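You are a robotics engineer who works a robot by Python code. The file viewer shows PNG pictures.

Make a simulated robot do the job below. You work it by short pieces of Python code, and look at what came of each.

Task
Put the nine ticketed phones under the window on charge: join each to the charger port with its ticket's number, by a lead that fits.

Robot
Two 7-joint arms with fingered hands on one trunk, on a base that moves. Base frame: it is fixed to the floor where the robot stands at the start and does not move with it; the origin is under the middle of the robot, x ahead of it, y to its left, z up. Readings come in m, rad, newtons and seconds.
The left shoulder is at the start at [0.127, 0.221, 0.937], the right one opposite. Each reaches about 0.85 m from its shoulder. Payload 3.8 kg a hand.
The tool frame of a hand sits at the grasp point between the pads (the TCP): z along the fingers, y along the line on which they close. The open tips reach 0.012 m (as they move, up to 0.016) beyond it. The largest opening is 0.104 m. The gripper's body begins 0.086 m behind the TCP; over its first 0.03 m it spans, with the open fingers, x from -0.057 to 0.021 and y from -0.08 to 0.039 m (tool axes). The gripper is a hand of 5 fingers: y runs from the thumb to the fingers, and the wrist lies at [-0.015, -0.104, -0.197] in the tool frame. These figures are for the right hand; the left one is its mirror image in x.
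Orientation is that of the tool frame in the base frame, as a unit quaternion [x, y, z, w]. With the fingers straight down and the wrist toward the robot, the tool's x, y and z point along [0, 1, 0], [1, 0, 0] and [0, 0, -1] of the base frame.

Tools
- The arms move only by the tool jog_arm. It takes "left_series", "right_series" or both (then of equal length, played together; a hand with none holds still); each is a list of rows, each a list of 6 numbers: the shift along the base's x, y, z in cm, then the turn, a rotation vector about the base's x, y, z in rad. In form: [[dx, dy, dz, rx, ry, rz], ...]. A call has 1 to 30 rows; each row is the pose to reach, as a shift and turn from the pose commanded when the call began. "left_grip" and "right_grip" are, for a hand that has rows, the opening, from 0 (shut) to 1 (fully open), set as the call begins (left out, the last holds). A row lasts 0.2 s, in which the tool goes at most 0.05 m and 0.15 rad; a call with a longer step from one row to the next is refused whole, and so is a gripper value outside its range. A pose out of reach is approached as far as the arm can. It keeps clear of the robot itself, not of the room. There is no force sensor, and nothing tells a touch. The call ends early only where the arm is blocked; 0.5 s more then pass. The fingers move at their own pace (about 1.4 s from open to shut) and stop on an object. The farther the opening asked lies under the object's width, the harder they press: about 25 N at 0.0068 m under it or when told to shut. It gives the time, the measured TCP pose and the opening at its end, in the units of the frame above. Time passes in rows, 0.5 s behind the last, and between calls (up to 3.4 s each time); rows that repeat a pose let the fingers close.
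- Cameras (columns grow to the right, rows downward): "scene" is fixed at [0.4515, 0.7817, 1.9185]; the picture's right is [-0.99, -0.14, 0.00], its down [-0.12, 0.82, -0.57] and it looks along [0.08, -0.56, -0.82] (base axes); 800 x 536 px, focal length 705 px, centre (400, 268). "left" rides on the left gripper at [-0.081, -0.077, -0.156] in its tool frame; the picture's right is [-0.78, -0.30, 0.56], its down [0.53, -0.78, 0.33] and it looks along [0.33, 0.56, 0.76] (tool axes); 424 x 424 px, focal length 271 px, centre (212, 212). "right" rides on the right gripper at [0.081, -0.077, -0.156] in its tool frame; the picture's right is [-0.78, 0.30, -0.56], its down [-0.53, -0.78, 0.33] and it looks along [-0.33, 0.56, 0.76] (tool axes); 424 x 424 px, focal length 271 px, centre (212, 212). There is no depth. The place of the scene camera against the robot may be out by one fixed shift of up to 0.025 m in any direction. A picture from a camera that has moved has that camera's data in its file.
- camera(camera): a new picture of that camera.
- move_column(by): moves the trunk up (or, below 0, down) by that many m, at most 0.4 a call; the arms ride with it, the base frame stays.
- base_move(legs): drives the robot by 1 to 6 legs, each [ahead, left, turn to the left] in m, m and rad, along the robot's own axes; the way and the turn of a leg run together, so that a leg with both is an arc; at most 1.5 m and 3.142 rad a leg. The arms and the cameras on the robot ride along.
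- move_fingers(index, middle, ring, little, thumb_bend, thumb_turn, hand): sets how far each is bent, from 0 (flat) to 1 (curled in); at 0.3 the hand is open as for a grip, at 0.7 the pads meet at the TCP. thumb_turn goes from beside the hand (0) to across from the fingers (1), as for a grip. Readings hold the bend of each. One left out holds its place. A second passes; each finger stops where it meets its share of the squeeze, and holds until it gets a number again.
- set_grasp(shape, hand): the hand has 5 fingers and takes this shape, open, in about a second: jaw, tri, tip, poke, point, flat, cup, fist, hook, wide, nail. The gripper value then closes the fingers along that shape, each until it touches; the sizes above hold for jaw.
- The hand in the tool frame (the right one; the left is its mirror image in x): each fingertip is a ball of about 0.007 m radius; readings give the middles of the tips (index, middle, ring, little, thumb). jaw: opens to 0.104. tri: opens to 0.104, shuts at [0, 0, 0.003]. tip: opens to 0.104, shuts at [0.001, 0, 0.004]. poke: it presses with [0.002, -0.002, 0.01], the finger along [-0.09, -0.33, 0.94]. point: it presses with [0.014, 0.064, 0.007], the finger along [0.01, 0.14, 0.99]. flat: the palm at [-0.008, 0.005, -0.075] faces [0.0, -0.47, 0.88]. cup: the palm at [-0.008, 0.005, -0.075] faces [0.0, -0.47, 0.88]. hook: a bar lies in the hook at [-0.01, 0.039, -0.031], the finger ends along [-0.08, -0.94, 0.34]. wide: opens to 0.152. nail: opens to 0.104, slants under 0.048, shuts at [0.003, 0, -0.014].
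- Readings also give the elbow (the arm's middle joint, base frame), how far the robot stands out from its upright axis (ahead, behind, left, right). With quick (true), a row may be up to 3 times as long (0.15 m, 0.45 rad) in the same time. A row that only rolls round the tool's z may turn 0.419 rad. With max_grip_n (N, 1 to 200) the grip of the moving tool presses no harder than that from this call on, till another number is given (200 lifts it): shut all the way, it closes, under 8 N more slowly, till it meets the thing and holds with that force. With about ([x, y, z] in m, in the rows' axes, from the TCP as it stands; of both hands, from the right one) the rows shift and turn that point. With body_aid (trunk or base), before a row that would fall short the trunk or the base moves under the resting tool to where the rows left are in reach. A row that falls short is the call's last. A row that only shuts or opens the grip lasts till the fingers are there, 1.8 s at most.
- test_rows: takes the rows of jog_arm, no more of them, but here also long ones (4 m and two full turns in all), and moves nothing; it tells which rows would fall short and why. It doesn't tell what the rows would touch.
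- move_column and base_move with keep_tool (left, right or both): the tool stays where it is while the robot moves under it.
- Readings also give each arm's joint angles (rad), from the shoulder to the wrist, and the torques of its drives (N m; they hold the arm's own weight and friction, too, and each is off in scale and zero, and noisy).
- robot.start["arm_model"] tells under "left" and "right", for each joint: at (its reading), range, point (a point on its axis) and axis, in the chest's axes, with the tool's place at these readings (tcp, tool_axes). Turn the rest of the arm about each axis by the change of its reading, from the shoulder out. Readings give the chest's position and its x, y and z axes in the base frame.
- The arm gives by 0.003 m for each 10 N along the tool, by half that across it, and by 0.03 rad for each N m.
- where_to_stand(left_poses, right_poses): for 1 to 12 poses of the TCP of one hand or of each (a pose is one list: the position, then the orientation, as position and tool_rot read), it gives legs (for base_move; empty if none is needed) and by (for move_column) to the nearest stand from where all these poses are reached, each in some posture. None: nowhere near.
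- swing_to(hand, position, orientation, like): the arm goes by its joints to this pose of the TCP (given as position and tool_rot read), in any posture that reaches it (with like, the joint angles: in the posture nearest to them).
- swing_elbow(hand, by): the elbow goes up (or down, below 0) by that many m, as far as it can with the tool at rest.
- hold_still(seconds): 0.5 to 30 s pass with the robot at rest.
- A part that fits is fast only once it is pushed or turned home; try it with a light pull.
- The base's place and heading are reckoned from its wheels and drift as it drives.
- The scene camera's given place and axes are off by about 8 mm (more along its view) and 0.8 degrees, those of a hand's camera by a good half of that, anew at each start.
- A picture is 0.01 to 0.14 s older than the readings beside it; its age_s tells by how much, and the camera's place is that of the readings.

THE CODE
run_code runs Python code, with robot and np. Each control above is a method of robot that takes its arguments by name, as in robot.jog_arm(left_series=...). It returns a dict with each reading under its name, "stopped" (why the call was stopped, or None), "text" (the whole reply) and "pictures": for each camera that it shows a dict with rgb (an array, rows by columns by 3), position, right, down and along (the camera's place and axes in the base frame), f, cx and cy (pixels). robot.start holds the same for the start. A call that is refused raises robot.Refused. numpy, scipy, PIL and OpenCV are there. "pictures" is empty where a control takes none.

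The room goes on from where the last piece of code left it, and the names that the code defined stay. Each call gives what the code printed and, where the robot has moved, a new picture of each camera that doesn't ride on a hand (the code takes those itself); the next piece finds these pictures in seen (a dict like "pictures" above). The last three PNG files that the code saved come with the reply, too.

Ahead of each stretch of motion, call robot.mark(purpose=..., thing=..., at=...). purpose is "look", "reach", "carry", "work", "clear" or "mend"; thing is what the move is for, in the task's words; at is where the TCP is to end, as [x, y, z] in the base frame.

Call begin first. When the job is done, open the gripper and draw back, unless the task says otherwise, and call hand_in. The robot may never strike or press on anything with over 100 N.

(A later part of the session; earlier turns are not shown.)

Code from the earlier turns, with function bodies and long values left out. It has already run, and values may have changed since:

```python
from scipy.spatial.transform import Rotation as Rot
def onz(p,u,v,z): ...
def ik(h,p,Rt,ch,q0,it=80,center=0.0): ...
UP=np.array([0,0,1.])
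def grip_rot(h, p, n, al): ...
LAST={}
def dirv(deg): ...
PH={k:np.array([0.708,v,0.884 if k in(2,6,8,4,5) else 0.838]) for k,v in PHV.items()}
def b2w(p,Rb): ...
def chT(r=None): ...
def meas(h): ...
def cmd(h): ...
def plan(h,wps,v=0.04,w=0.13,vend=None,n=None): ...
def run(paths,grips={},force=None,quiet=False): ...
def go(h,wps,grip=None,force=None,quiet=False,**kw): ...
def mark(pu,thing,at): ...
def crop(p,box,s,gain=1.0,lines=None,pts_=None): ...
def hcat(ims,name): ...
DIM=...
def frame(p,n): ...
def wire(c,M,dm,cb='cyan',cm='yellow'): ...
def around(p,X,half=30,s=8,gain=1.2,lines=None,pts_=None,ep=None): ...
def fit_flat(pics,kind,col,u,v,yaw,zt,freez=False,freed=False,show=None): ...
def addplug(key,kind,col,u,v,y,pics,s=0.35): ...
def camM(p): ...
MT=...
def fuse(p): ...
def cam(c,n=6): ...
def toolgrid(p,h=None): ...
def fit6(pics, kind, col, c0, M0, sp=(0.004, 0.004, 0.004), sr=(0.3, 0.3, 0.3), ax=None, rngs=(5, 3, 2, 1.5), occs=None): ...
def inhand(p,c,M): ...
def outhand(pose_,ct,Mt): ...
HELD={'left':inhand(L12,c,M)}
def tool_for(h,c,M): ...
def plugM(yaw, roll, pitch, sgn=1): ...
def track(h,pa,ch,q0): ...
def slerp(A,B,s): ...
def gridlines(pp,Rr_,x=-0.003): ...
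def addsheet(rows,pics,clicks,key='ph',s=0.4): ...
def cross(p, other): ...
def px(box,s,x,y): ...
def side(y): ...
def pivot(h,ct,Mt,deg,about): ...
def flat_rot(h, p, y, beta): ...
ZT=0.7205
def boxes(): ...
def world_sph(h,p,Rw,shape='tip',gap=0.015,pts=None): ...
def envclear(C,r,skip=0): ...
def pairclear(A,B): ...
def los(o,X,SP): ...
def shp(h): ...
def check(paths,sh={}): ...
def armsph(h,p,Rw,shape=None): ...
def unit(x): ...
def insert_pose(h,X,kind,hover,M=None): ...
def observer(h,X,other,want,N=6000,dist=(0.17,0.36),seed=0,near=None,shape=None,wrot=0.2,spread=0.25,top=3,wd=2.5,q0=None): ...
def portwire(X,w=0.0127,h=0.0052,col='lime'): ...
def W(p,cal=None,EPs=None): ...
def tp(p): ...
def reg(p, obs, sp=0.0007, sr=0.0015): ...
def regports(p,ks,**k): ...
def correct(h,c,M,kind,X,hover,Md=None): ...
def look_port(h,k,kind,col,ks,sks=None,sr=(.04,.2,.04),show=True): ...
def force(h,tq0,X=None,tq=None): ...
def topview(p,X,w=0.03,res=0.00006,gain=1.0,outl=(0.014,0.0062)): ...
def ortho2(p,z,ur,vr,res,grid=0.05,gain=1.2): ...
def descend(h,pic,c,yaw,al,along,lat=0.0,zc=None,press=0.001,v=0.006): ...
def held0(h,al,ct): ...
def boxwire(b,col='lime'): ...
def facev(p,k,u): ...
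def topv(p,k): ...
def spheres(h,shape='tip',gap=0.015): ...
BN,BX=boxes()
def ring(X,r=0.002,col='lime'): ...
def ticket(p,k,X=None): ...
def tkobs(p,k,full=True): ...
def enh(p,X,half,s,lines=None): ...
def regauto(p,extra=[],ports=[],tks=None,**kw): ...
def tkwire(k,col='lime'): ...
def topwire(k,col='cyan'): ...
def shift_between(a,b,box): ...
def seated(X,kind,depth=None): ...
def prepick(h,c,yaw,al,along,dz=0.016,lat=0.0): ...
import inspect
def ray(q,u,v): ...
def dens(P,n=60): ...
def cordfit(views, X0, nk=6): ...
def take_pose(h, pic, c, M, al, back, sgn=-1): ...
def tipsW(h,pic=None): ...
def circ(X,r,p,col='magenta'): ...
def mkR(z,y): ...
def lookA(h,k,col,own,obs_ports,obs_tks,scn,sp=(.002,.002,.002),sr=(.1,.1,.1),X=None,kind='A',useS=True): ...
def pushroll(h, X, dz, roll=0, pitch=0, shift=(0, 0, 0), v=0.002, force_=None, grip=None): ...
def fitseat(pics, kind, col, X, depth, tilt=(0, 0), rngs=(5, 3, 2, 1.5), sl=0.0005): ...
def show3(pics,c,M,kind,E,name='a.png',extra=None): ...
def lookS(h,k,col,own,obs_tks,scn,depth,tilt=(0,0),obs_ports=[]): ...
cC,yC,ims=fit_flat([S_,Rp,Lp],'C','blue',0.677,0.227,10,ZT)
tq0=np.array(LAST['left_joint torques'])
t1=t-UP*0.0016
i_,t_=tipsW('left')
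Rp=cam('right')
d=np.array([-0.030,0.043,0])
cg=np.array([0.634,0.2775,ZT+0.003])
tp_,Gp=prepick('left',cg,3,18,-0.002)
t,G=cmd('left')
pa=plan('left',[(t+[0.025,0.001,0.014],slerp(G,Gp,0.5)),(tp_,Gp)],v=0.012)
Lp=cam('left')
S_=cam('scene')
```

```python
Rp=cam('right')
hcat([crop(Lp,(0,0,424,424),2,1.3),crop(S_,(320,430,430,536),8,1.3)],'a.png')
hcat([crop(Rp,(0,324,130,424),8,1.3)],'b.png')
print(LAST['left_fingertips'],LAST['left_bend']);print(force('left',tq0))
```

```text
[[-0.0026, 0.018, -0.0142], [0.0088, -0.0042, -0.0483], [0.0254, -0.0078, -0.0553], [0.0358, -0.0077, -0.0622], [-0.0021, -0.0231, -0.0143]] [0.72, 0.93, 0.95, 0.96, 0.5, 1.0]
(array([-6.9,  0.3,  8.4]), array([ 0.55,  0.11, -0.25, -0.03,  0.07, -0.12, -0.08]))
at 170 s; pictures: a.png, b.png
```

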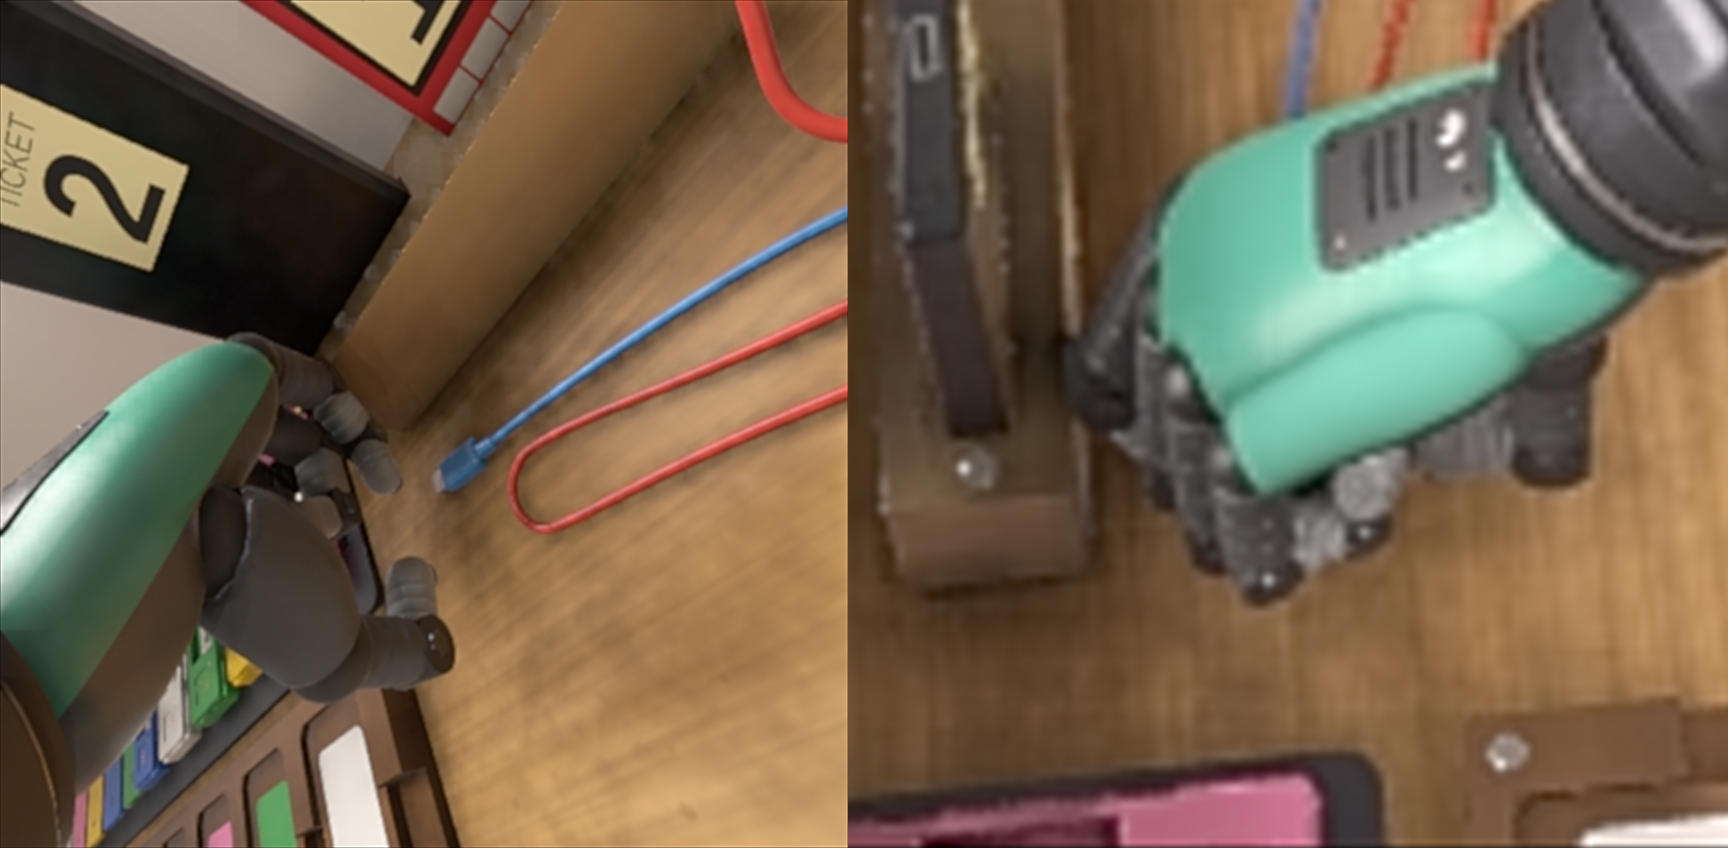

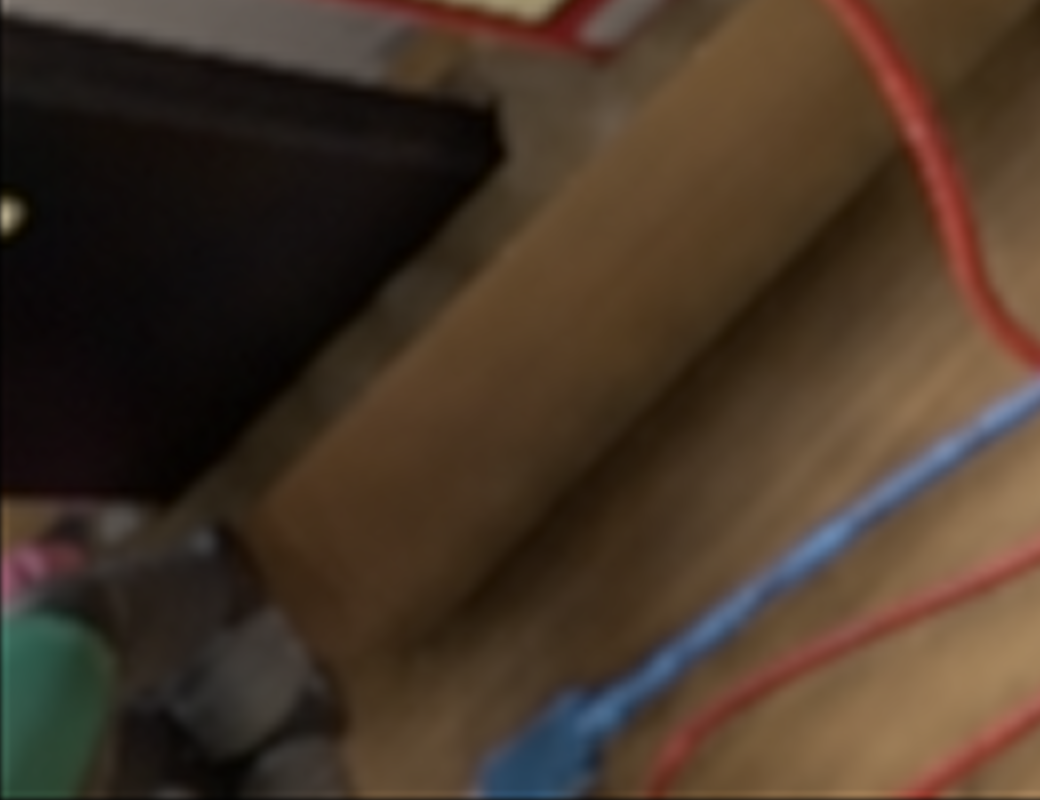

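```python
X=onz(W(Lp),464/2,466/2,ZT+0.003);print(X)
cC,yC,ims=fit_flat([Lp],'C','blue',X[0],X[1],12,ZT)
for px_ in [(513,480),(530,450),(545,527),(600,412),(700,372),(700,293),(800,233)]: print(px_,onz(W(Lp),px_[0]/2,px_[1]/2,ZT+0.002))
pm,Rm=meas('left');print(np.round(spheres('left','nail',0.024)[:6]*1e3))
print('rack edge in tool',Rm.inv().apply(np.array([0.686,0.272,0.772])-pm))
hcat(ims,'a.png')
```

```text
[0.6473 0.2605 0.7235]
C blue c [0.6487 0.2609 0.7235] yaw 7.6 zt 0.7205 dims [0.02   0.0115 0.006 ] n [61] med 0.25
(513, 480) [0.6288 0.2445 0.7225]
(530, 450) [0.6327 0.233  0.7225]
(545, 527) [0.6081 0.2419 0.7225]
(600, 412) [0.6251 0.2056 0.7225]
(700, 372) [0.6136 0.1774 0.7225]
(700, 293) [0.6311 0.1642 0.7225]
(800, 233) [0.6239 0.1404 0.7225]
[[ -3.  19. -14.   7.]
 [ -3.  35. -20.   8.]
 [ -5.  47. -37.   8.]
 [ -3. -19. -14.   8.]
 [ -3. -45. -22.   8.]
 [ -8.  22. -72.  11.]]
rack edge in tool [ 0.0033  0.0544 -0.0317]
at 170 s; pictures: a.png
```

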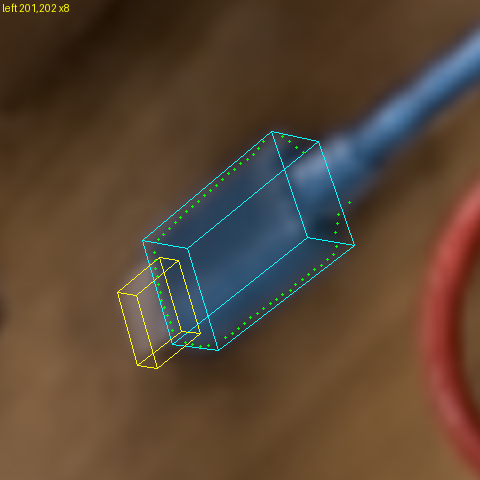

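```python
G=grip_rot('left',dirv(0),UP,16);IDX=np.array([-0.0005,0.037,0.0043])
tipT=np.array([cC[0],cC[1]+0.001,0.7298]);t=tipT-G.apply(IDX)
pm,Rm=meas('left')
pa=plan('left',[(pm+[-0.008,-0.002,0.010],slerp(Rm,G,0.4)),(t+[0.002,0.003,0.019],G)],v=0.012,n=5)
mark('mend','blue lead, phone plug: slide it farther from the rack',t+[-0.028,0.017,0])
check({'left':pa[2:]},{'left':('nail',0.061)})
run({'left':pa[:1]},quiet=True);run({'left':pa[1:]},{'left':0.58},quiet=True)
tq0=np.array(LAST['left_joint torques'])
pa=plan('left',[(t+[0,0,0.008],G),(t,G)],v=0.006);check({'left':pa},{'left':('nail',0.061)})
run({'left':pa})
i_,t_=tipsW('left');print(force('left',tq0,i_),i_,t_)
Lp=cam('left');S_=cam('scene')
hcat([around(p,cC,hf,s,1.5,wire(cC,frame(dirv(yC),UP),DIM['C'])+circ(i_,.007,p)) for p,hf,s in [(Lp,45,7),(S_,22,14)]],'a.png')
```

```text
left n 3 err 0.0000 margin 0.51 |j6| 1.23 body ((0.0356, 6, 'rack'), 0) fingers ((0.005, 2, 'rack'), 0) q [ 2.24  1.08 -1.83  2.01 -2.17  1.31 -2.19]
between (0.1115, 2)
left n 5 err 0.0000 margin 0.48 |j6| 1.27 body ((0.0288, 6, 'table'), 4) fingers ((0.0027, 0, 'table'), 4) q [ 2.17  1.09 -1.79  2.03 -2.22  1.32 -2.17]
between (0.1076, 3)
left at [0.6129 0.2617 0.7347] off mm [1.2 0.5 0.6] mrad [ 1. -1. -1.] gap 0.0604 idx [-0.0005  0.0374 -0.0045] thb [-0.0005 -0.0377 -0.0061] q [ 2.4   1.05 -2.06  2.03 -2.16  1.23 -2.11] tq [11.86 -2.97  8.79 -2.21 -0.97 -0.13  0.1 ]
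(array([-0.6, -0.2, -0.2]), array([ 0.17,  0.04, -0.15,  0.12, -0.03,  0.01,  0.12])) [0.6503 0.26   0.7389] [0.5752 0.2596 0.7404]
at 174 s; pictures: scene, a.png
```

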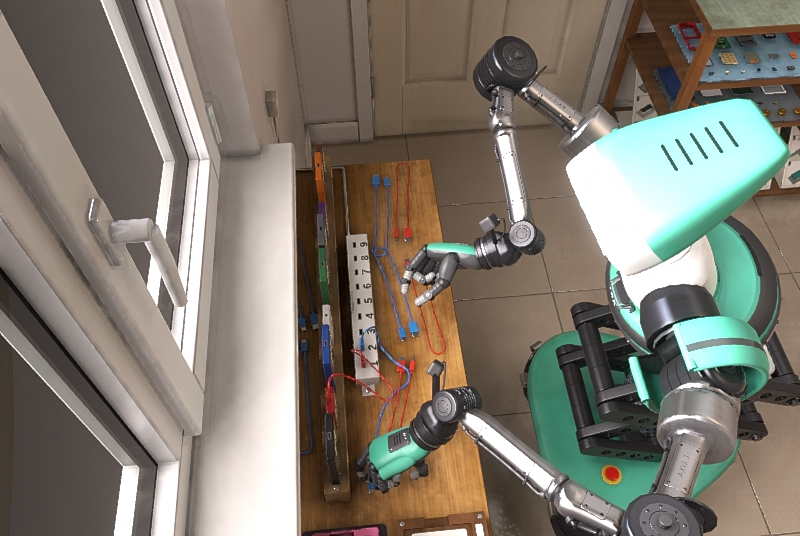

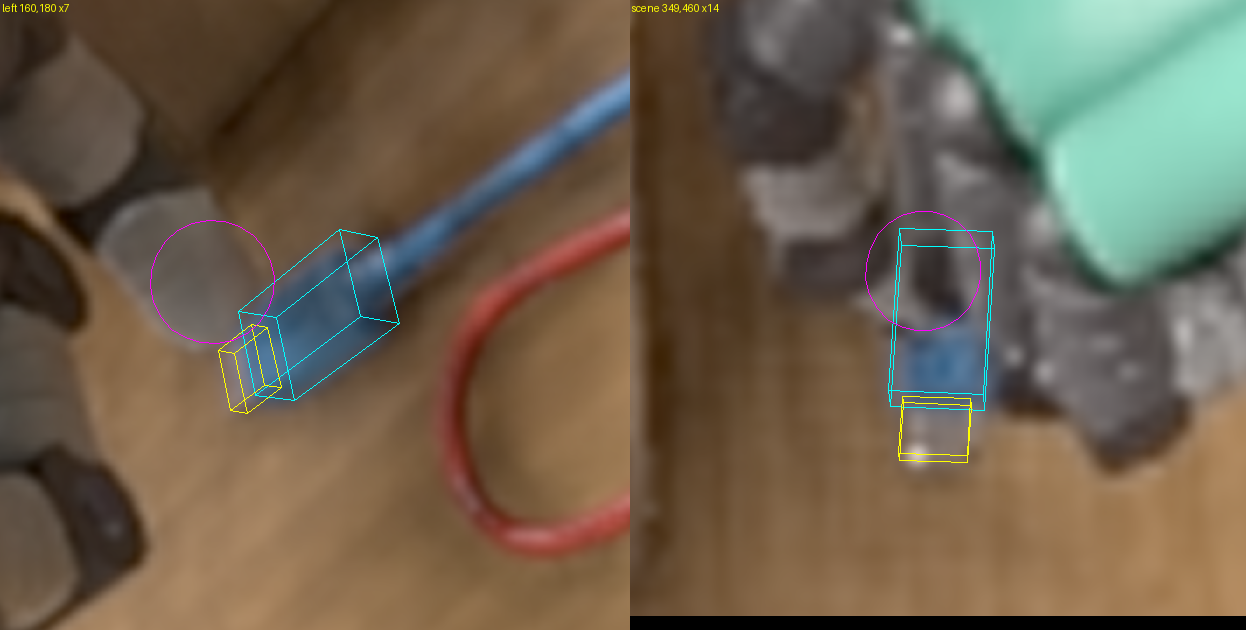

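```python
t,G=cmd('left');t1=t+[-0.0005,0.001,-0.0088]
go('left',[(t1,G)],v=0.004)
i_,t_=tipsW('left');F=force('left',tq0,i_)[0];print(F,i_,t_)
go('left',[(t1+[-0.010,0.011,0],G),(t1+[-0.029,0.017,0],G)],v=0.006)
i_,t_=tipsW('left');print(force('left',tq0,i_),i_,t_)
Lp=cam('left');S_=cam('scene');X=np.array([0.62,0.277,ZT+0.003])
hcat([around(p,X,hf,s,1.5,circ(i_,.007,p)) for p,hf,s in [(Lp,45,7),(S_,22,14)]],'a.png')
```

```text
left at [0.613  0.2616 0.7312] off mm [ 1.8 -0.6  5.9] mrad [  1. -11.  -2.] gap 0.0597 idx [ 0.0003  0.0376 -0.0058] thb [-0.0005 -0.0377 -0.0061] q [ 2.39  1.05 -2.06  2.04 -2.19  1.22 -2.09] tq [ 8.75 -1.37  5.51 -1.17  0.02  0.28 -0.01]
[ 2.1 -1.2  5.3] [0.6505 0.2602 0.7373] [0.5752 0.2595 0.7365]
left at [0.5807 0.2777 0.7249] off mm [-1.5 -1.5 -0.4] mrad [ 1. -1. -1.] gap 0.0601 idx [ 0.0001  0.0377 -0.0059] thb [-0.0005 -0.0377 -0.0061] q [ 2.44  1.16 -2.12  2.14 -2.22  1.22 -2.1 ] tq [11.34 -2.69  8.73 -1.02 -0.78  0.04 -0.04]
(array([ 2.7,  0.1, -1.4]), array([-0.22,  0.34, -0.12,  0.4 , -0.24, -0.  ,  0.01])) [0.6184 0.2762 0.7306] [0.543  0.2756 0.7306]
at 177 s; pictures: scene, a.png
```

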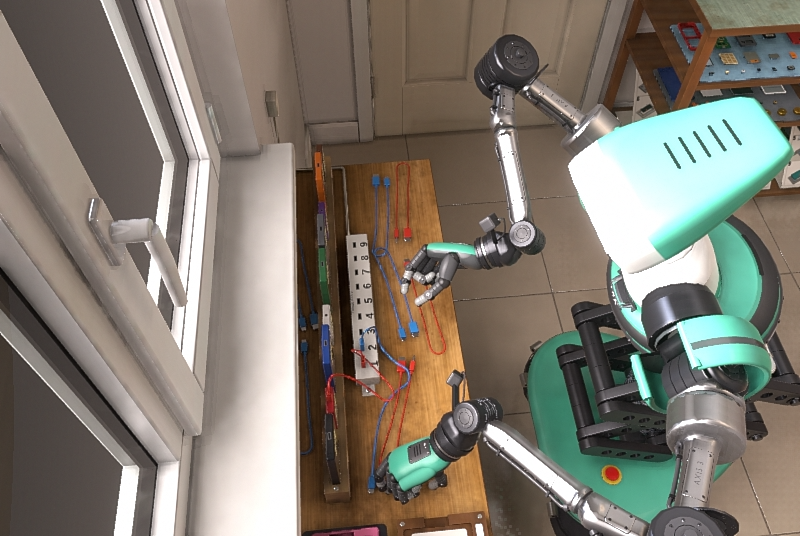

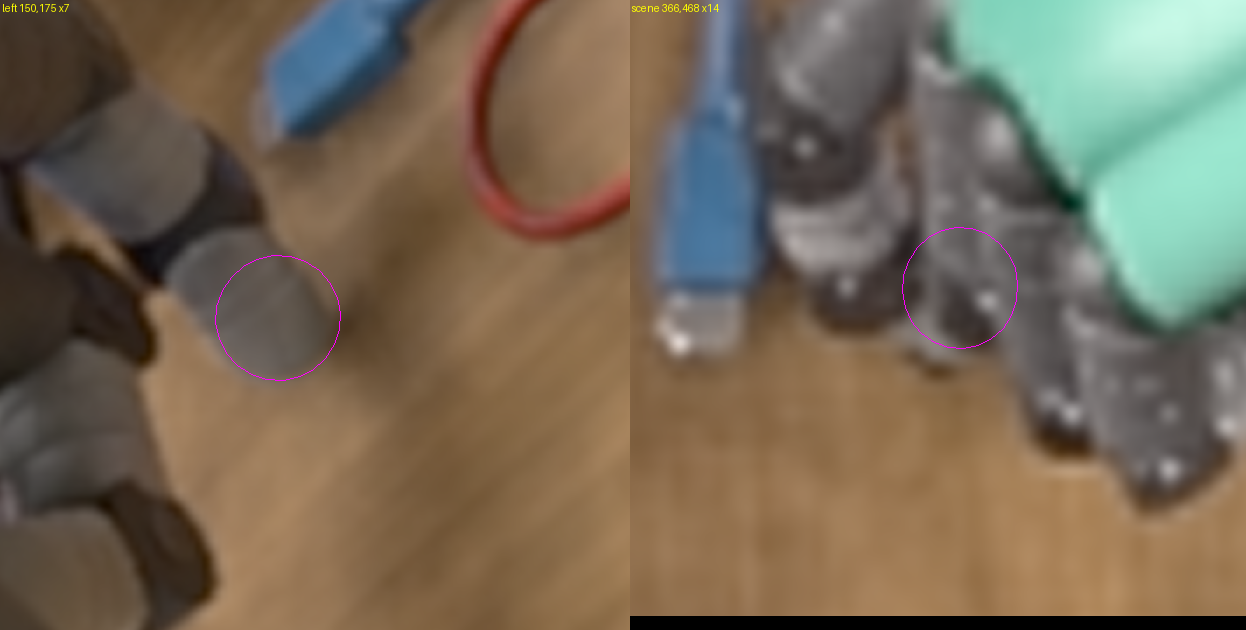

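```python
cC,yC,ims=fit_flat([Lp,S_],'C','blue',0.649,0.263,7,ZT)
G=grip_rot('left',dirv(0),UP,16);G=Rot.from_euler('y',0.7,degrees=True)*G;IDX=np.array([0.0003,0.0595,0.0025])
tipT=np.array([cC[0]+0.0175,cC[1]-0.003,ZT+0.0085]);t=tipT-G.apply(IDX);print(t,t+G.apply([0,-0.0595,0.002]))
p0,_=cmd('left')
paA=plan('left',[(p0+[0.002,-0.003,0.018],G)],v=0.012,n=2)
mark('mend','blue lead, phone plug: slide it farther from the rack',t+[-0.034,0.008,0])
run({'left':paA},quiet=True)
pa=plan('left',[(t+[-0.012,0.004,0.017],G),(t+[0,0,0.013],G)],v=0.006,n=5);check({'left':pa},{'left':('nail',0.104)})
run({'left':pa},{'left':1.0})
i_,t_=tipsW('left');Lp=cam('left');S_=cam('scene');print(i_,t_)
hcat([around(p,cC,hf,s,1.5,wire(cC,frame(dirv(yC),UP),DIM['C'])+circ(i_,.007,p)+circ(tipT,.007,p,'red')) for p,hf,s in [(Lp,45,7),(S_,22,14)]],'a.png')
```

```text
C blue c [0.6476 0.2608 0.7235] yaw 12.5 zt 0.7205 dims [0.02   0.0115 0.006 ] n [55, 27] med 0.25
[0.6056 0.2569 0.732 ] [0.5461 0.2574 0.7309]
left n 7 err 0.0000 margin 0.39 |j6| 1.29 body ((0.0372, 7, 'other'), 0) fingers ((-0.0049, 2, 'rack'), 6) q [ 2.14  1.08 -1.73  2.04 -2.2   1.36 -2.19]
between (0.104, 6)
left at [0.6051 0.256  0.7455] off mm [-0.5 -0.9  0.5] mrad [-1. -5.  0.] gap 0.0926 idx [-0.0001  0.0578  0.0022] thb [ 0.0006 -0.0588  0.0013] q [ 2.43  1.04 -2.06  2.04 -2.13  1.25 -2.11] tq [11.4  -3.23  8.71 -2.09 -0.97 -0.07  0.05]
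[0.6629 0.2565 0.7429] [0.5463 0.2569 0.7448]
at 180 s; pictures: scene, a.png
```

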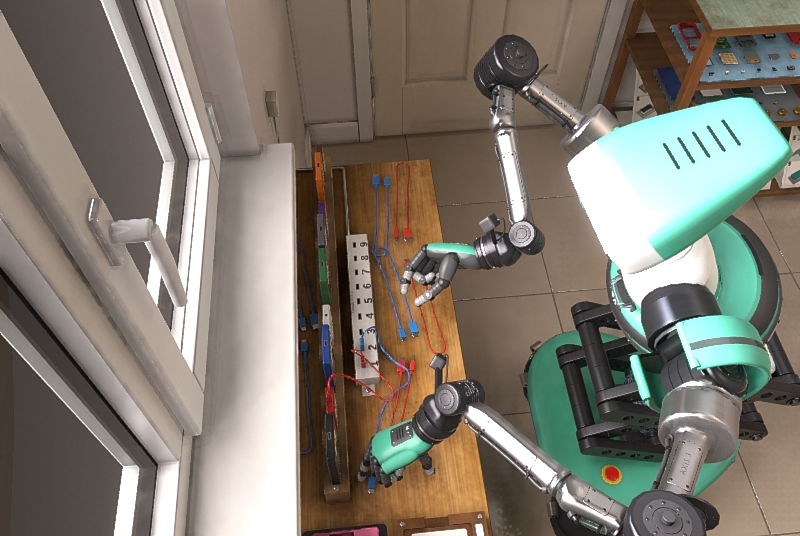

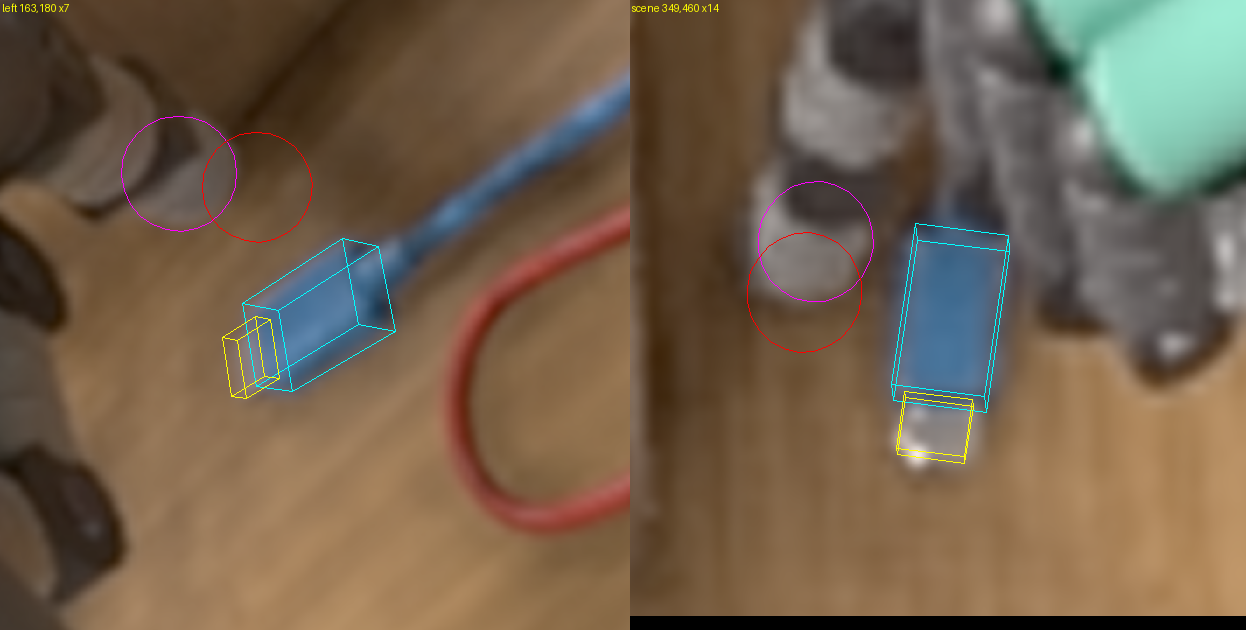

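```python
t,G=cmd('left');t1=t+[0,0.002,-0.0143]
go('left',[(t1+[0,0,0.004],G),(t1+[-0.003,0,0],G),(t1+[-0.02,0.002,0],G),(t1+[-0.035,0.003,0],G)],v=0.007)
i_,t_=tipsW('left');Lp=cam('left');S_=cam('scene');print(i_,t_);X=np.array([0.617,0.262,ZT+0.003])
hcat([around(p,X,hf,s,1.5,circ(i_,.007,p)) for p,hf,s in [(Lp,60,6),(S_,25,14)]],'a.png')
```

```text
left at [0.5699 0.2628 0.7288] off mm [-0.7  1.  -1.9] mrad [-0. -6.  0.] gap 0.0927 idx [-0.0001  0.0578  0.0022] thb [ 0.0006 -0.0588  0.0013] q [ 2.42  1.14 -2.08  2.18 -2.2   1.28 -2.06] tq [11.08 -2.57  8.55 -1.5  -0.73  0.04 -0.03]
[0.6276 0.2634 0.7263] [0.5111 0.2638 0.7281]
at 184 s; pictures: scene, a.png
```

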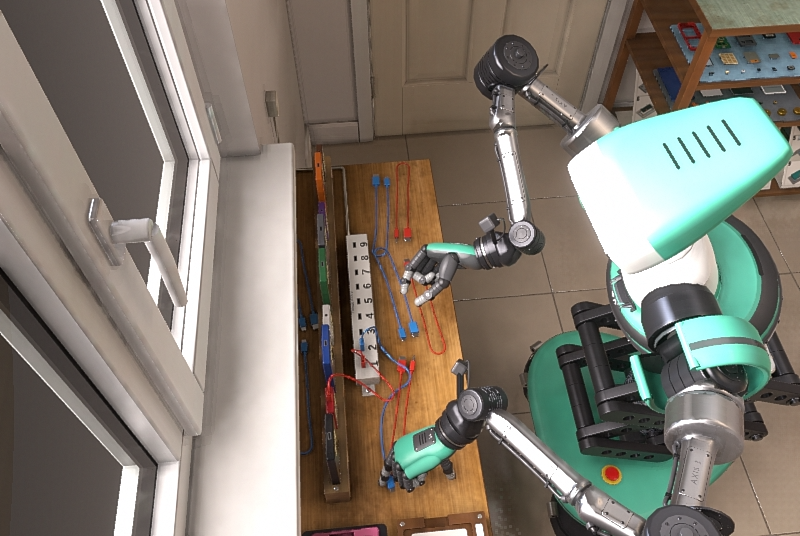

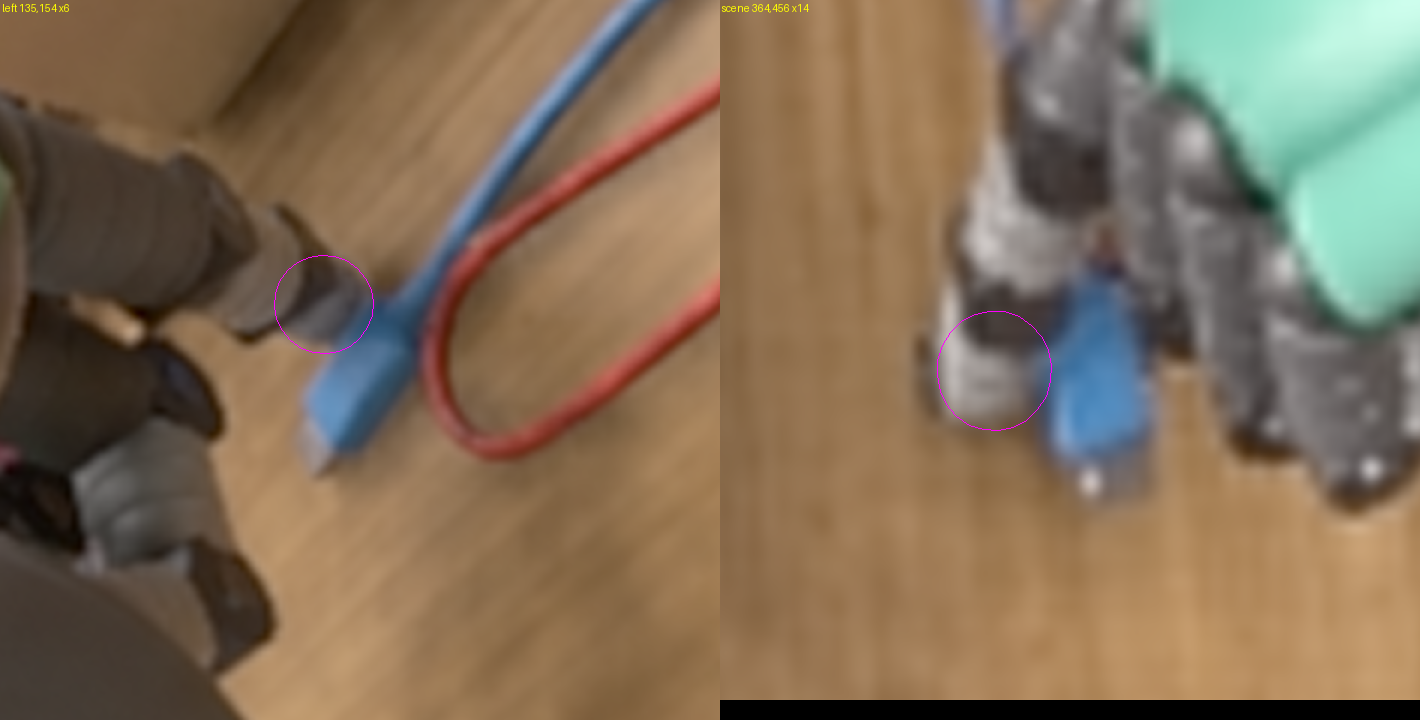

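```python
cg=np.array([0.618,0.262,ZT+0.003]);tp_,Gp=prepick('left',cg,0,18,-0.001,dz=0.014)
t,G=cmd('left');mark('reach','blue lead, phone plug',tp_)
go('left',[(t+[0.004,0,0.014],G)],n=2,quiet=True)
pa=plan('left',[(t+[0.025,0.001,0.014],slerp(G,Gp,0.5)),(tp_+[-0.002,0,0.004],Gp),(tp_,Gp)],v=0.009);check({'left':pa[-3:]},{'left':('nail',0.023)})
run({'left':pa},{'left':0.21})
Lp=cam('left');S_=cam('scene')
hcat([around(Lp,cg,60,6,1.4,wire(cg,frame(dirv(0),UP),DIM['C'])),around(S_,cg,36,10,1.3)],'a.png')
```

```text
left n 3 err 0.0000 margin 0.49 |j6| 1.28 body ((0.0245, 6, 'table'), 2) fingers ((0.0125, 2, 'rack'), 2) q [ 2.21  1.06 -1.88  1.99 -2.23  1.29 -2.17]
between (0.1092, 0)
left at [0.6197 0.2677 0.7303] off mm [ 0.7 -0.6  0.7] mrad [-5.  1.  0.] gap 0.025 idx [-0.0023  0.0179 -0.0126] thb [-0.0017 -0.0215 -0.0152] q [ 2.37  1.02 -2.05  1.99 -2.18  1.23 -2.12] tq [11.8  -2.24  8.71 -1.89 -1.01 -0.15  0.09]
at 187 s; pictures: scene, a.png
```

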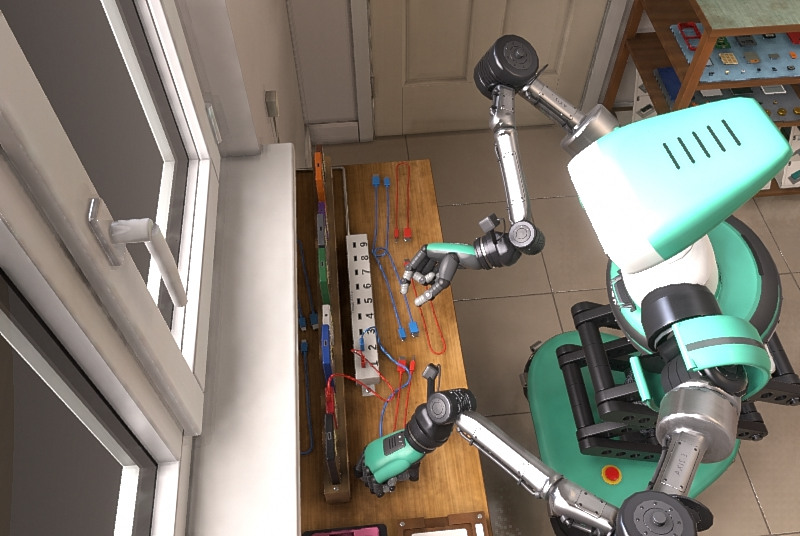

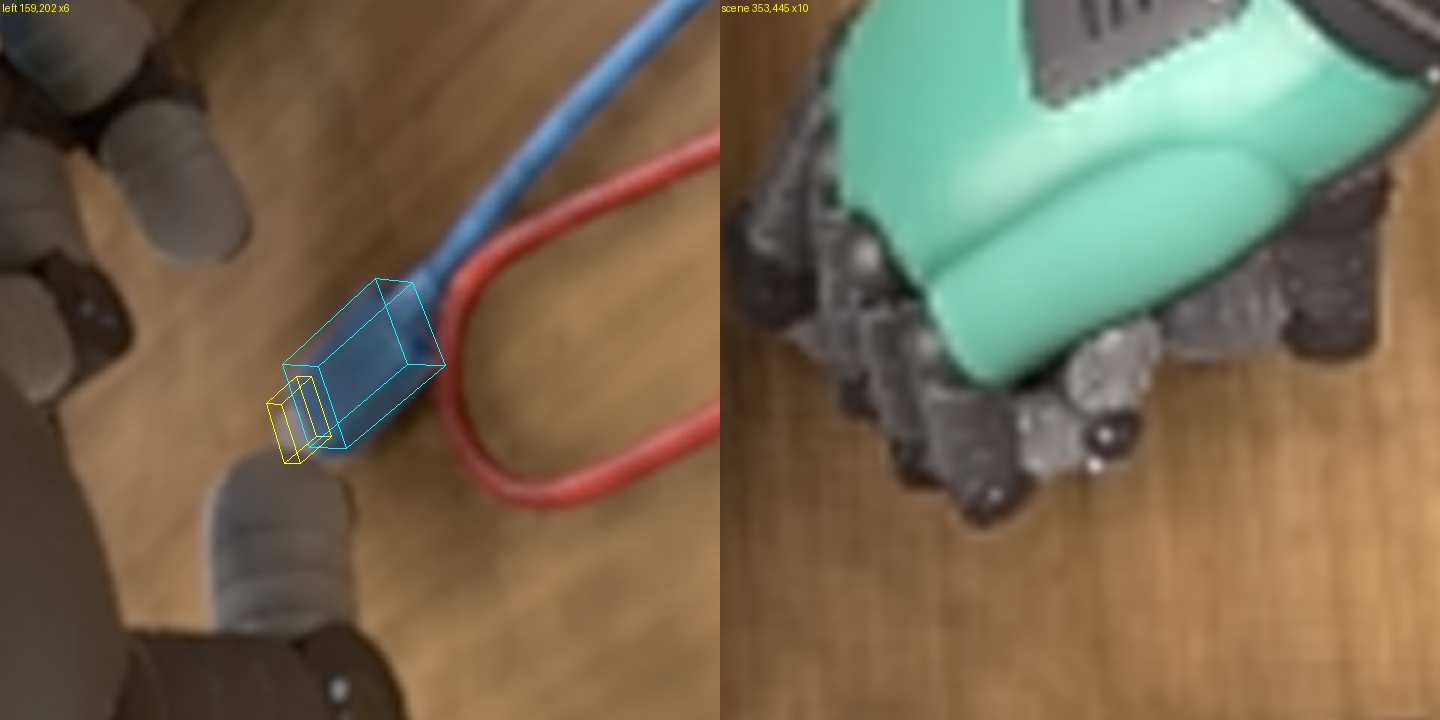

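```python
cC,yC,ims=fit_flat([Lp],'C','blue',0.617,0.262,-8,ZT)
for px_ in [(450,340),(465,440),(540,495)]: print(px_,onz(W(Lp),159+px_[0]/6,202+px_[1]/6,ZT+0.002))
hcat(ims,'a.png')
```

```text
C blue c [0.6172 0.262  0.7235] yaw -8.6 zt 0.7205 dims [0.02   0.0115 0.006 ] n [63] med 0.25
(450, 340) [0.6128 0.2478 0.7225]
(465, 440) [0.6019 0.2512 0.7225]
(540, 495) [0.5916 0.2441 0.7225]
at 187 s; pictures: a.png
```

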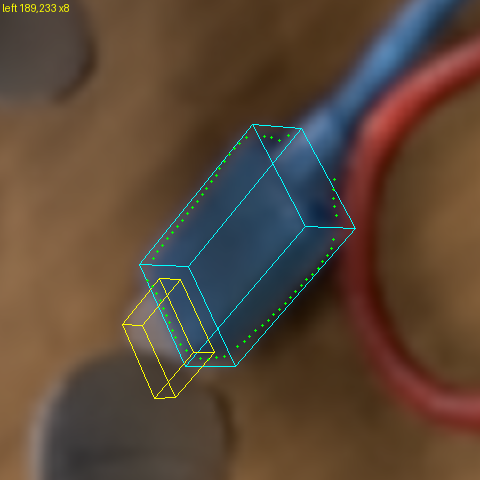

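```python
t,G,tq0=descend('left',Lp,cC,yC,18,-0.0005,lat=0.0005);
Lp=cam('left');hcat([around(Lp,cC,45,8,1.4,wire(cC,frame(dirv(yC),UP),DIM['C']))],'b.png')
```

```text
left at [0.6173 0.2683 0.7153] off mm [ 0.8 -1.5  0. ] mrad [-2.  0. -2.] gap 0.0214 idx [-0.0029  0.0184 -0.014 ] thb [-0.0026 -0.0182 -0.0158] q [ 2.38  0.96 -2.09  1.97 -2.18  1.31 -1.96] tq [12.62 -1.69  8.21 -1.67 -0.87  0.08 -0.02]
force [ 1.9 -0.8 -1. ]
at 188 s; pictures: scene, b.png
```

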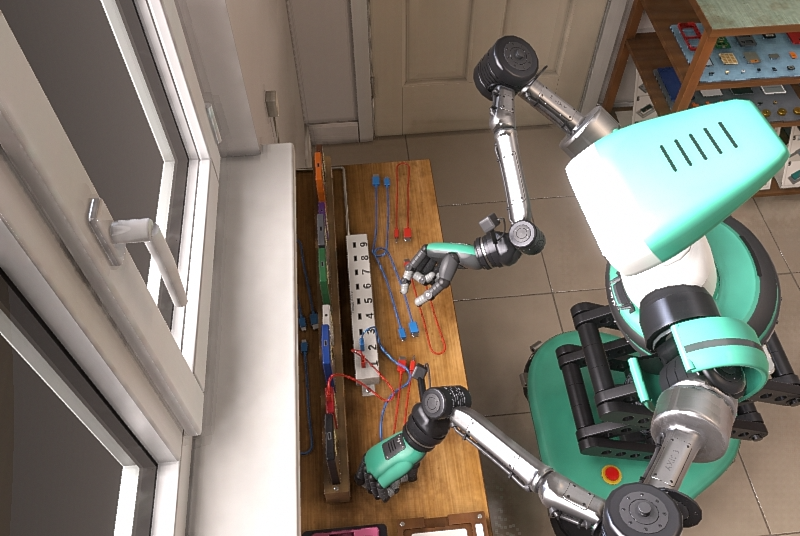

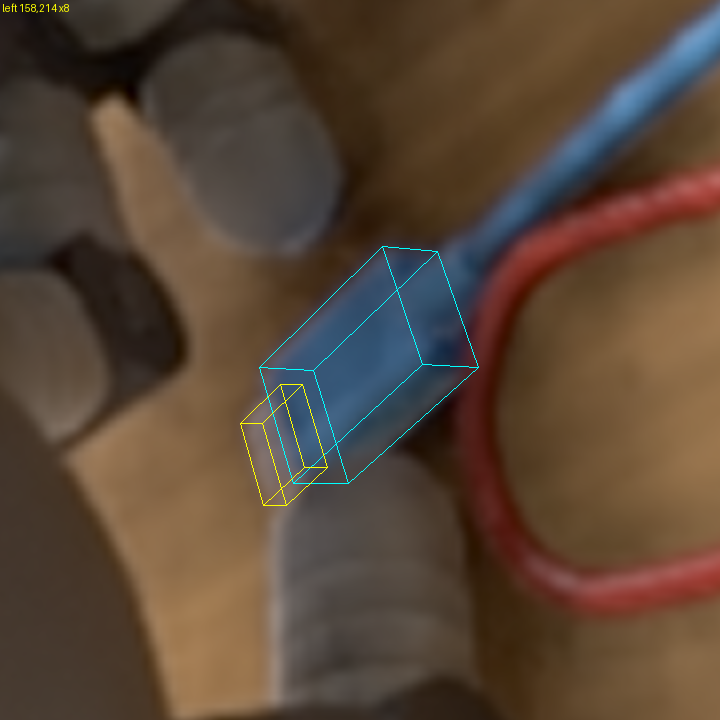

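```python
t,G=cmd('left');t=t+[0,-0.0003,-0.0016]
go('left',[(t,G)],n=1);print(force('left',tq0)[0])
go('left',[(t,G)],grip=0,force=5,n=1)
mark('carry','blue lead, phone plug to phone 2',PH[2]+UP*0.03)
run({'left':[(t+UP*0.008*(i+1),G) for i in range(3)]})
Lp=cam('left');S_=cam('scene')
HELD['left']=held0('left',18,(-0.003,-0.001,-0.011))
c,M=outhand(tp(Lp),*HELD['left']);c,M,E,x=fit6([Lp],'C','blue',c,M,sp=(.003,.0007,.002),sr=(.1,.3,.1));ct,Mt=inhand(Lp,c,M);print(ct,Mt)
hcat([around(Lp,c,45,8,1.4,wire(c,M,DIM['C']),None,E[0])],'b.png')
```

```text
left at [0.617  0.2684 0.7151] off mm [ 0.5 -1.1  1.4] mrad [-2. -3. -2.] gap 0.0216 idx [-0.0029  0.0184 -0.014 ] thb [-0.0026 -0.0182 -0.0158] q [ 2.38  0.97 -2.09  1.98 -2.19  1.31 -1.96] tq [11.21 -1.92  7.47 -1.58 -0.56  0.08  0.04]
[ 1.8 -0.7  1.4]
left at [0.6173 0.2683 0.7157] off mm [ 0.8 -1.2  2. ] mrad [-2. -3. -1.] gap 0.009 idx [-0.003   0.0106 -0.0132] thb [-0.0016 -0.0127 -0.0142] q [ 2.38  0.97 -2.09  1.97 -2.18  1.31 -1.96] tq [10.64 -2.45  6.59 -1.16  0.03  0.2  -0.08]
left at [0.6166 0.2698 0.7368] off mm [ 0.   0.3 -0.9] mrad [-2.  0. -3.] gap 0.0085 idx [-0.004   0.0099 -0.0146] thb [-0.0033 -0.0129 -0.0154] q [ 2.41  0.98 -2.07  1.98 -2.14  1.34 -1.99] tq [12.56 -2.63  9.04 -2.07 -0.93  0.13  0.03]
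[-0.0044 -0.0014 -0.0095] [[ 0.9368 -0.0172  0.3493]
 [-0.0142 -0.9998 -0.0112]
 [ 0.3495  0.0055 -0.9369]]
at 190 s; pictures: scene, b.png
```

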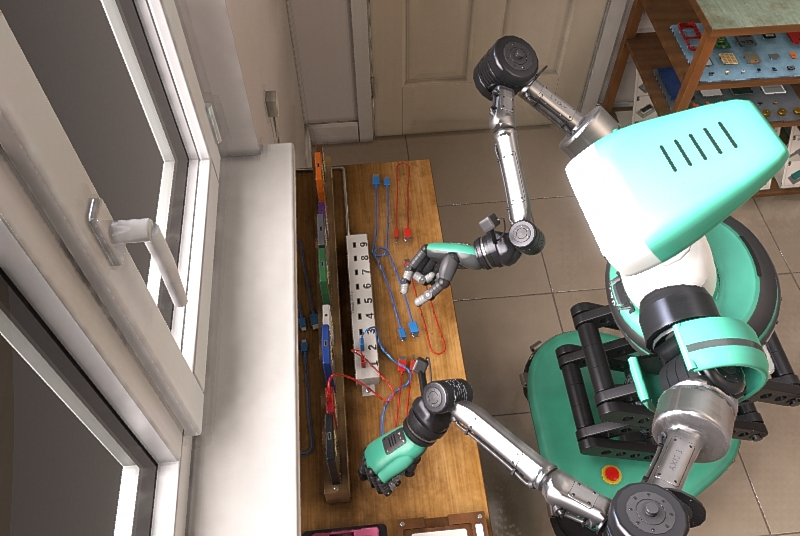

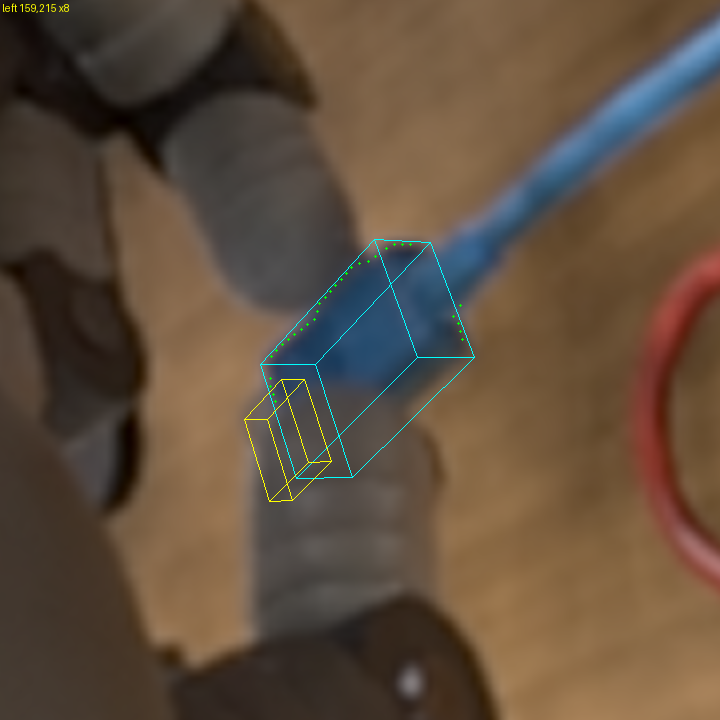

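```python
HELD['left']=held0('left',20,(-0.0042,-0.0013,-0.0098))
th,Rh=insert_pose('left',PH[2],'C',0.008);pL,RL=cmd('left');print(th,Rh.as_matrix())
wpL=[(np.array([0.612,0.262,0.80]),slerp(RL,Rh,0.15)),(np.array([0.635,0.245,0.885]),slerp(RL,Rh,0.7)),(th+[-0.02,0,0.008],slerp(RL,Rh,0.97)),(th,Rh)]
paL=plan('left',wpL,v=0.03,w=0.12,vend=0.008);check({'left':paL})
def endsph(h,pa,shape=None):
    q=np.array(LAST[h+'_joint angles']);ch=chT()
    for p,Rw in pa: q,e,m,pts=ik(h,p,Rw,ch,q,14,0.3)
    return world_sph(h,p,Rw,*(shape or shp(h)),pts)
oth=endsph('left',paL)
for want in [(-0.45,-0.87,0.15)]:
    out=observer('right',PH[2]+UP*0.002,oth,unit(np.array(want)),N=9000,dist=(0.2,0.4),wrot=0.15,spread=0.2,wd=1.5,top=6)
```

```text
[0.7132 0.2372 0.9021] [[-0.342   0.      0.9397]
 [ 0.      1.      0.    ]
 [-0.9397  0.     -0.342 ]]
left n 19 err 0.0000 margin 0.16 |j6| 1.38 body ((0.0086, 6, 'ph2'), 18) fingers ((0.0179, 3, 'ph2'), 18) q [ 2.27  0.8  -1.83  1.93 -2.68  1.73 -0.04]
between (0.0972, 18)
cost 0.71 D 0.26 tcp [0.6157 0.1343 0.8149] z [ 0.02  0.97 -0.23] y [ 0.8  -0.16 -0.58] turn 48 cam [0.6    0.0078 0.9594] px [ 36. 193.] q [ 2.02  0.54 -1.68  1.81 -2.1   0.56 -0.54]
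cost 0.72 D 0.24 tcp [0.6172 0.1808 0.8149] z [ 0.23  0.97 -0.04] y [ 0.53 -0.16 -0.83] turn 56 cam [0.6076 0.0268 0.9303] px [ 38. 242.] q [ 1.93  0.39 -1.6   1.76 -2.24  0.65  0.03]
cost 0.72 D 0.32 tcp [0.644  0.0702 0.8183] z [ 0.57  0.8  -0.2 ] y [ 0.47 -0.51 -0.72] turn 39 cam [ 0.5748 -0.0421  0.9587] px [ 47. 384.] q [ 2.07  0.54 -1.68  1.96 -2.43  1.04  0.31]
cost 0.73 D 0.26 tcp [0.5941 0.1577 0.8264] z [ 0.09  0.99 -0.09] y [ 0.66 -0.12 -0.74] turn 54 cam [0.59   0.0112 0.9516] px [ 46. 191.] q [ 1.97  0.51 -1.61  1.86 -2.17  0.6  -0.23]
cost 0.74 D 0.26 tcp [0.569  0.1607 0.8067] z [-0.14  0.99 -0.08] y [ 0.77  0.06 -0.63] turn 60 cam [0.5826 0.0142 0.9311] px [ 38. 109.] q [ 2.04  0.53 -1.79  1.84 -2.01  0.3  -0.57]
cost 0.75 D 0.29 tcp [0.6371 0.1065 0.8274] z [ 0.15  0.97 -0.2 ] y [ 0.7  -0.25 -0.67] turn 45 cam [ 0.6156 -0.0226  0.9688] px [ 41. 263.] q [ 2.03  0.58 -1.64  1.82 -2.09  0.65 -0.39]
[3171  932 2546 1678] 673
at 190 s; pictures: none, as the robot has not moved
```

```python
import contextlib
@contextlib.contextmanager
def extra_boxes(bs):
    global BX,BN
    B0,N0=BX,BN;BX=np.vstack([BX,np.array(bs,float)]);BN=BN+['cord%d'%i for i in range(len(bs))]
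    try: yield
    finally: BX,BN=B0,N0
with extra_boxes([[0.56,0.69,-0.04,0.25,0.7,0.82],[0.63,0.72,0.09,0.25,0.7,0.92]]):
    out=observer('right',PH[2]+UP*0.002,oth,unit(np.array((-0.35,-0.9,0.22))),N=12000,dist=(0.22,0.42),wrot=0.2,spread=0.15,wd=1.2,top=6)
```

```text
cost 0.69 D 0.39 tcp [0.6201 0.0024 0.8927] z [ 0.47  0.83 -0.31] y [ 0.84 -0.53 -0.13] turn 23 cam [ 0.5039 -0.0706  1.028 ] px [ 46. 314.] q [ 2.09  0.86 -1.61  2.23 -2.69  1.02 -0.28]
cost 0.73 D 0.38 tcp [0.5897 0.0331 0.8796] z [ 0.67  0.66 -0.33] y [ 0.27 -0.63 -0.73] turn 40 cam [ 0.5208 -0.0546  1.0368] px [ 71. 383.] q [ 2.28  0.56 -1.59  2.11 -2.08  1.39  0.4 ]
cost 0.76 D 0.42 tcp [0.6059 0.0157 0.9028] z [0.58 0.81 0.04] y [ 0.57 -0.37 -0.73] turn 47 cam [ 0.5173 -0.1195  1.0077] px [144. 321.] q [ 2.04  0.84 -1.54  2.26 -2.56  1.01  0.41]
cost 0.78 D 0.40 tcp [0.5371 0.0501 0.8992] z [ 0.05  0.99 -0.12] y [ 0.79 -0.11 -0.6 ] turn 50 cam [ 0.5178 -0.0911  1.0289] px [ 99. 176.] q [ 2.08  0.95 -1.53  2.25 -2.01  0.62 -0.48]
cost 0.78 D 0.42 tcp [0.5464 0.0055 0.8955] z [ 0.11  0.99 -0.1 ] y [ 0.31 -0.13 -0.94] turn 66 cam [ 0.583  -0.145   1.0101] px [ 31. 232.] q [ 2.09  1.   -1.44  2.1  -1.33  0.86 -0.57]
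cost 0.78 D 0.42 tcp [0.5605 0.0135 0.9053] z [-0.07  1.    0.  ] y [ 0.65  0.05 -0.76] turn 63 cam [ 0.5834 -0.142   1.0168] px [ 91. 181.] q [ 2.08  1.02 -1.55  2.06 -1.23  0.56 -1.11]
[4209 1097 4837 1143] 714
at 190 s; pictures: none, as the robot has not moved
```

```python
Ro=mkR([0.12,0.99,-0.05],[0.6,-0.1,-0.79]);po=np.array([0.588,0.07,0.875])
def campose(h,p,Rw):
    mp,mR=MT[h];o=p+Rw.apply(mp);return o,Rw*mR
def seeat(h,p,Rw,X,other=None):
    o,Rc=campose(h,p,Rw);d=Rc.inv().apply(X-o);A=spheres(h,*shp(h));own=world_sph(h,p,Rw,A)
    print('cam',o,'D %.2f'%np.linalg.norm(d),'px',np.round(212+271*d[:2]/d[2]),'own los %.3f'%los(o+unit(X-o)*0.04,X,(own[0][:-2],own[1][:-2])),'' if other is None else 'other los %.4f'%los(o,X,other))
seeat('right',po,Ro,PH[2],oth)
paR=plan('right',[(po,Ro)],v=0.025,w=0.08);paR=[cmd('right')]*3+paR
check({'left':paL,'right':paR})
```

```text
cam [ 0.5874 -0.082   0.9934] D 0.36 px [ 81. 224.] own los 0.061 other los 0.0067
left n 19 err 0.0000 margin 0.16 |j6| 1.38 body ((0.0086, 6, 'ph2'), 18) fingers ((0.0179, 3, 'ph2'), 18) q [ 2.27  0.8  -1.83  1.93 -2.68  1.73 -0.04]
right n 19 err 0.0000 margin 0.11 |j6| 0.69 body ((0.0922, 5, 'ph3'), 16) fingers ((0.0801, 2, 'ph6'), 16) q [ 1.89  0.79 -1.39  2.03 -1.88  0.7  -0.45]
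between (0.043, 18)
at 190 s; pictures: none, as the robot has not moved
```

```python
mark('carry','blue lead, phone plug to phone 2',th)
run({'left':paL[:2]},{'left':0},force=10,quiet=True)
run({'left':paL[2:],'right':paR[2:]})
Lp=cam('left');Rp=cam('right');S_=cam('scene')
c,M=outhand(tp(Lp),*HELD['left'])
hcat([crop(Lp,(0,0,424,424),2,1.2),crop(Rp,(0,0,424,424),2,1.2)],'b.png')
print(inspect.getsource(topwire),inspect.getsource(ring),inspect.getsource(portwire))
hcat([around(p,c,hf,s,1.5,wire(c,M,DIM['C'])) for p,hf,s in [(Lp,45,7),(Rp,35,9),(S_,22,14)]],'a.png')
```

```text
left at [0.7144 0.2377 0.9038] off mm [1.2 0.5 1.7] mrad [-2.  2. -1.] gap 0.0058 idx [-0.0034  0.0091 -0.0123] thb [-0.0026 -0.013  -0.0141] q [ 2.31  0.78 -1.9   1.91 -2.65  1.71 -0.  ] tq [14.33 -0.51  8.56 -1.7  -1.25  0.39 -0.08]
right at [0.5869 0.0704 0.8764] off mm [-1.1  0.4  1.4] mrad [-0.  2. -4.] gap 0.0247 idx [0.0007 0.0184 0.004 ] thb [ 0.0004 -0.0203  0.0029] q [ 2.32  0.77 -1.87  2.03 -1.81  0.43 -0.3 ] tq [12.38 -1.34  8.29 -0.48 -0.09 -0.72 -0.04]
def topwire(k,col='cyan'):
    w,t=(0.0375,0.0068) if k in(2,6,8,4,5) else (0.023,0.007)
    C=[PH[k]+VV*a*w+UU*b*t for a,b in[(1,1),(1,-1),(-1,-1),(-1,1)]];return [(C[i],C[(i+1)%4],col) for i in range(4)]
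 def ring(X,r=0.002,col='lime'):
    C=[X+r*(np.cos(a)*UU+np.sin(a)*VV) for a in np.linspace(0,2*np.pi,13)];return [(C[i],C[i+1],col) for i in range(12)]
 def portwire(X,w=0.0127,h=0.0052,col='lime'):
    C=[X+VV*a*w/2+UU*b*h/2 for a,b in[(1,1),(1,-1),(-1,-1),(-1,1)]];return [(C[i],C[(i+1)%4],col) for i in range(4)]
at 196 s; pictures: scene, b.png, a.png
```

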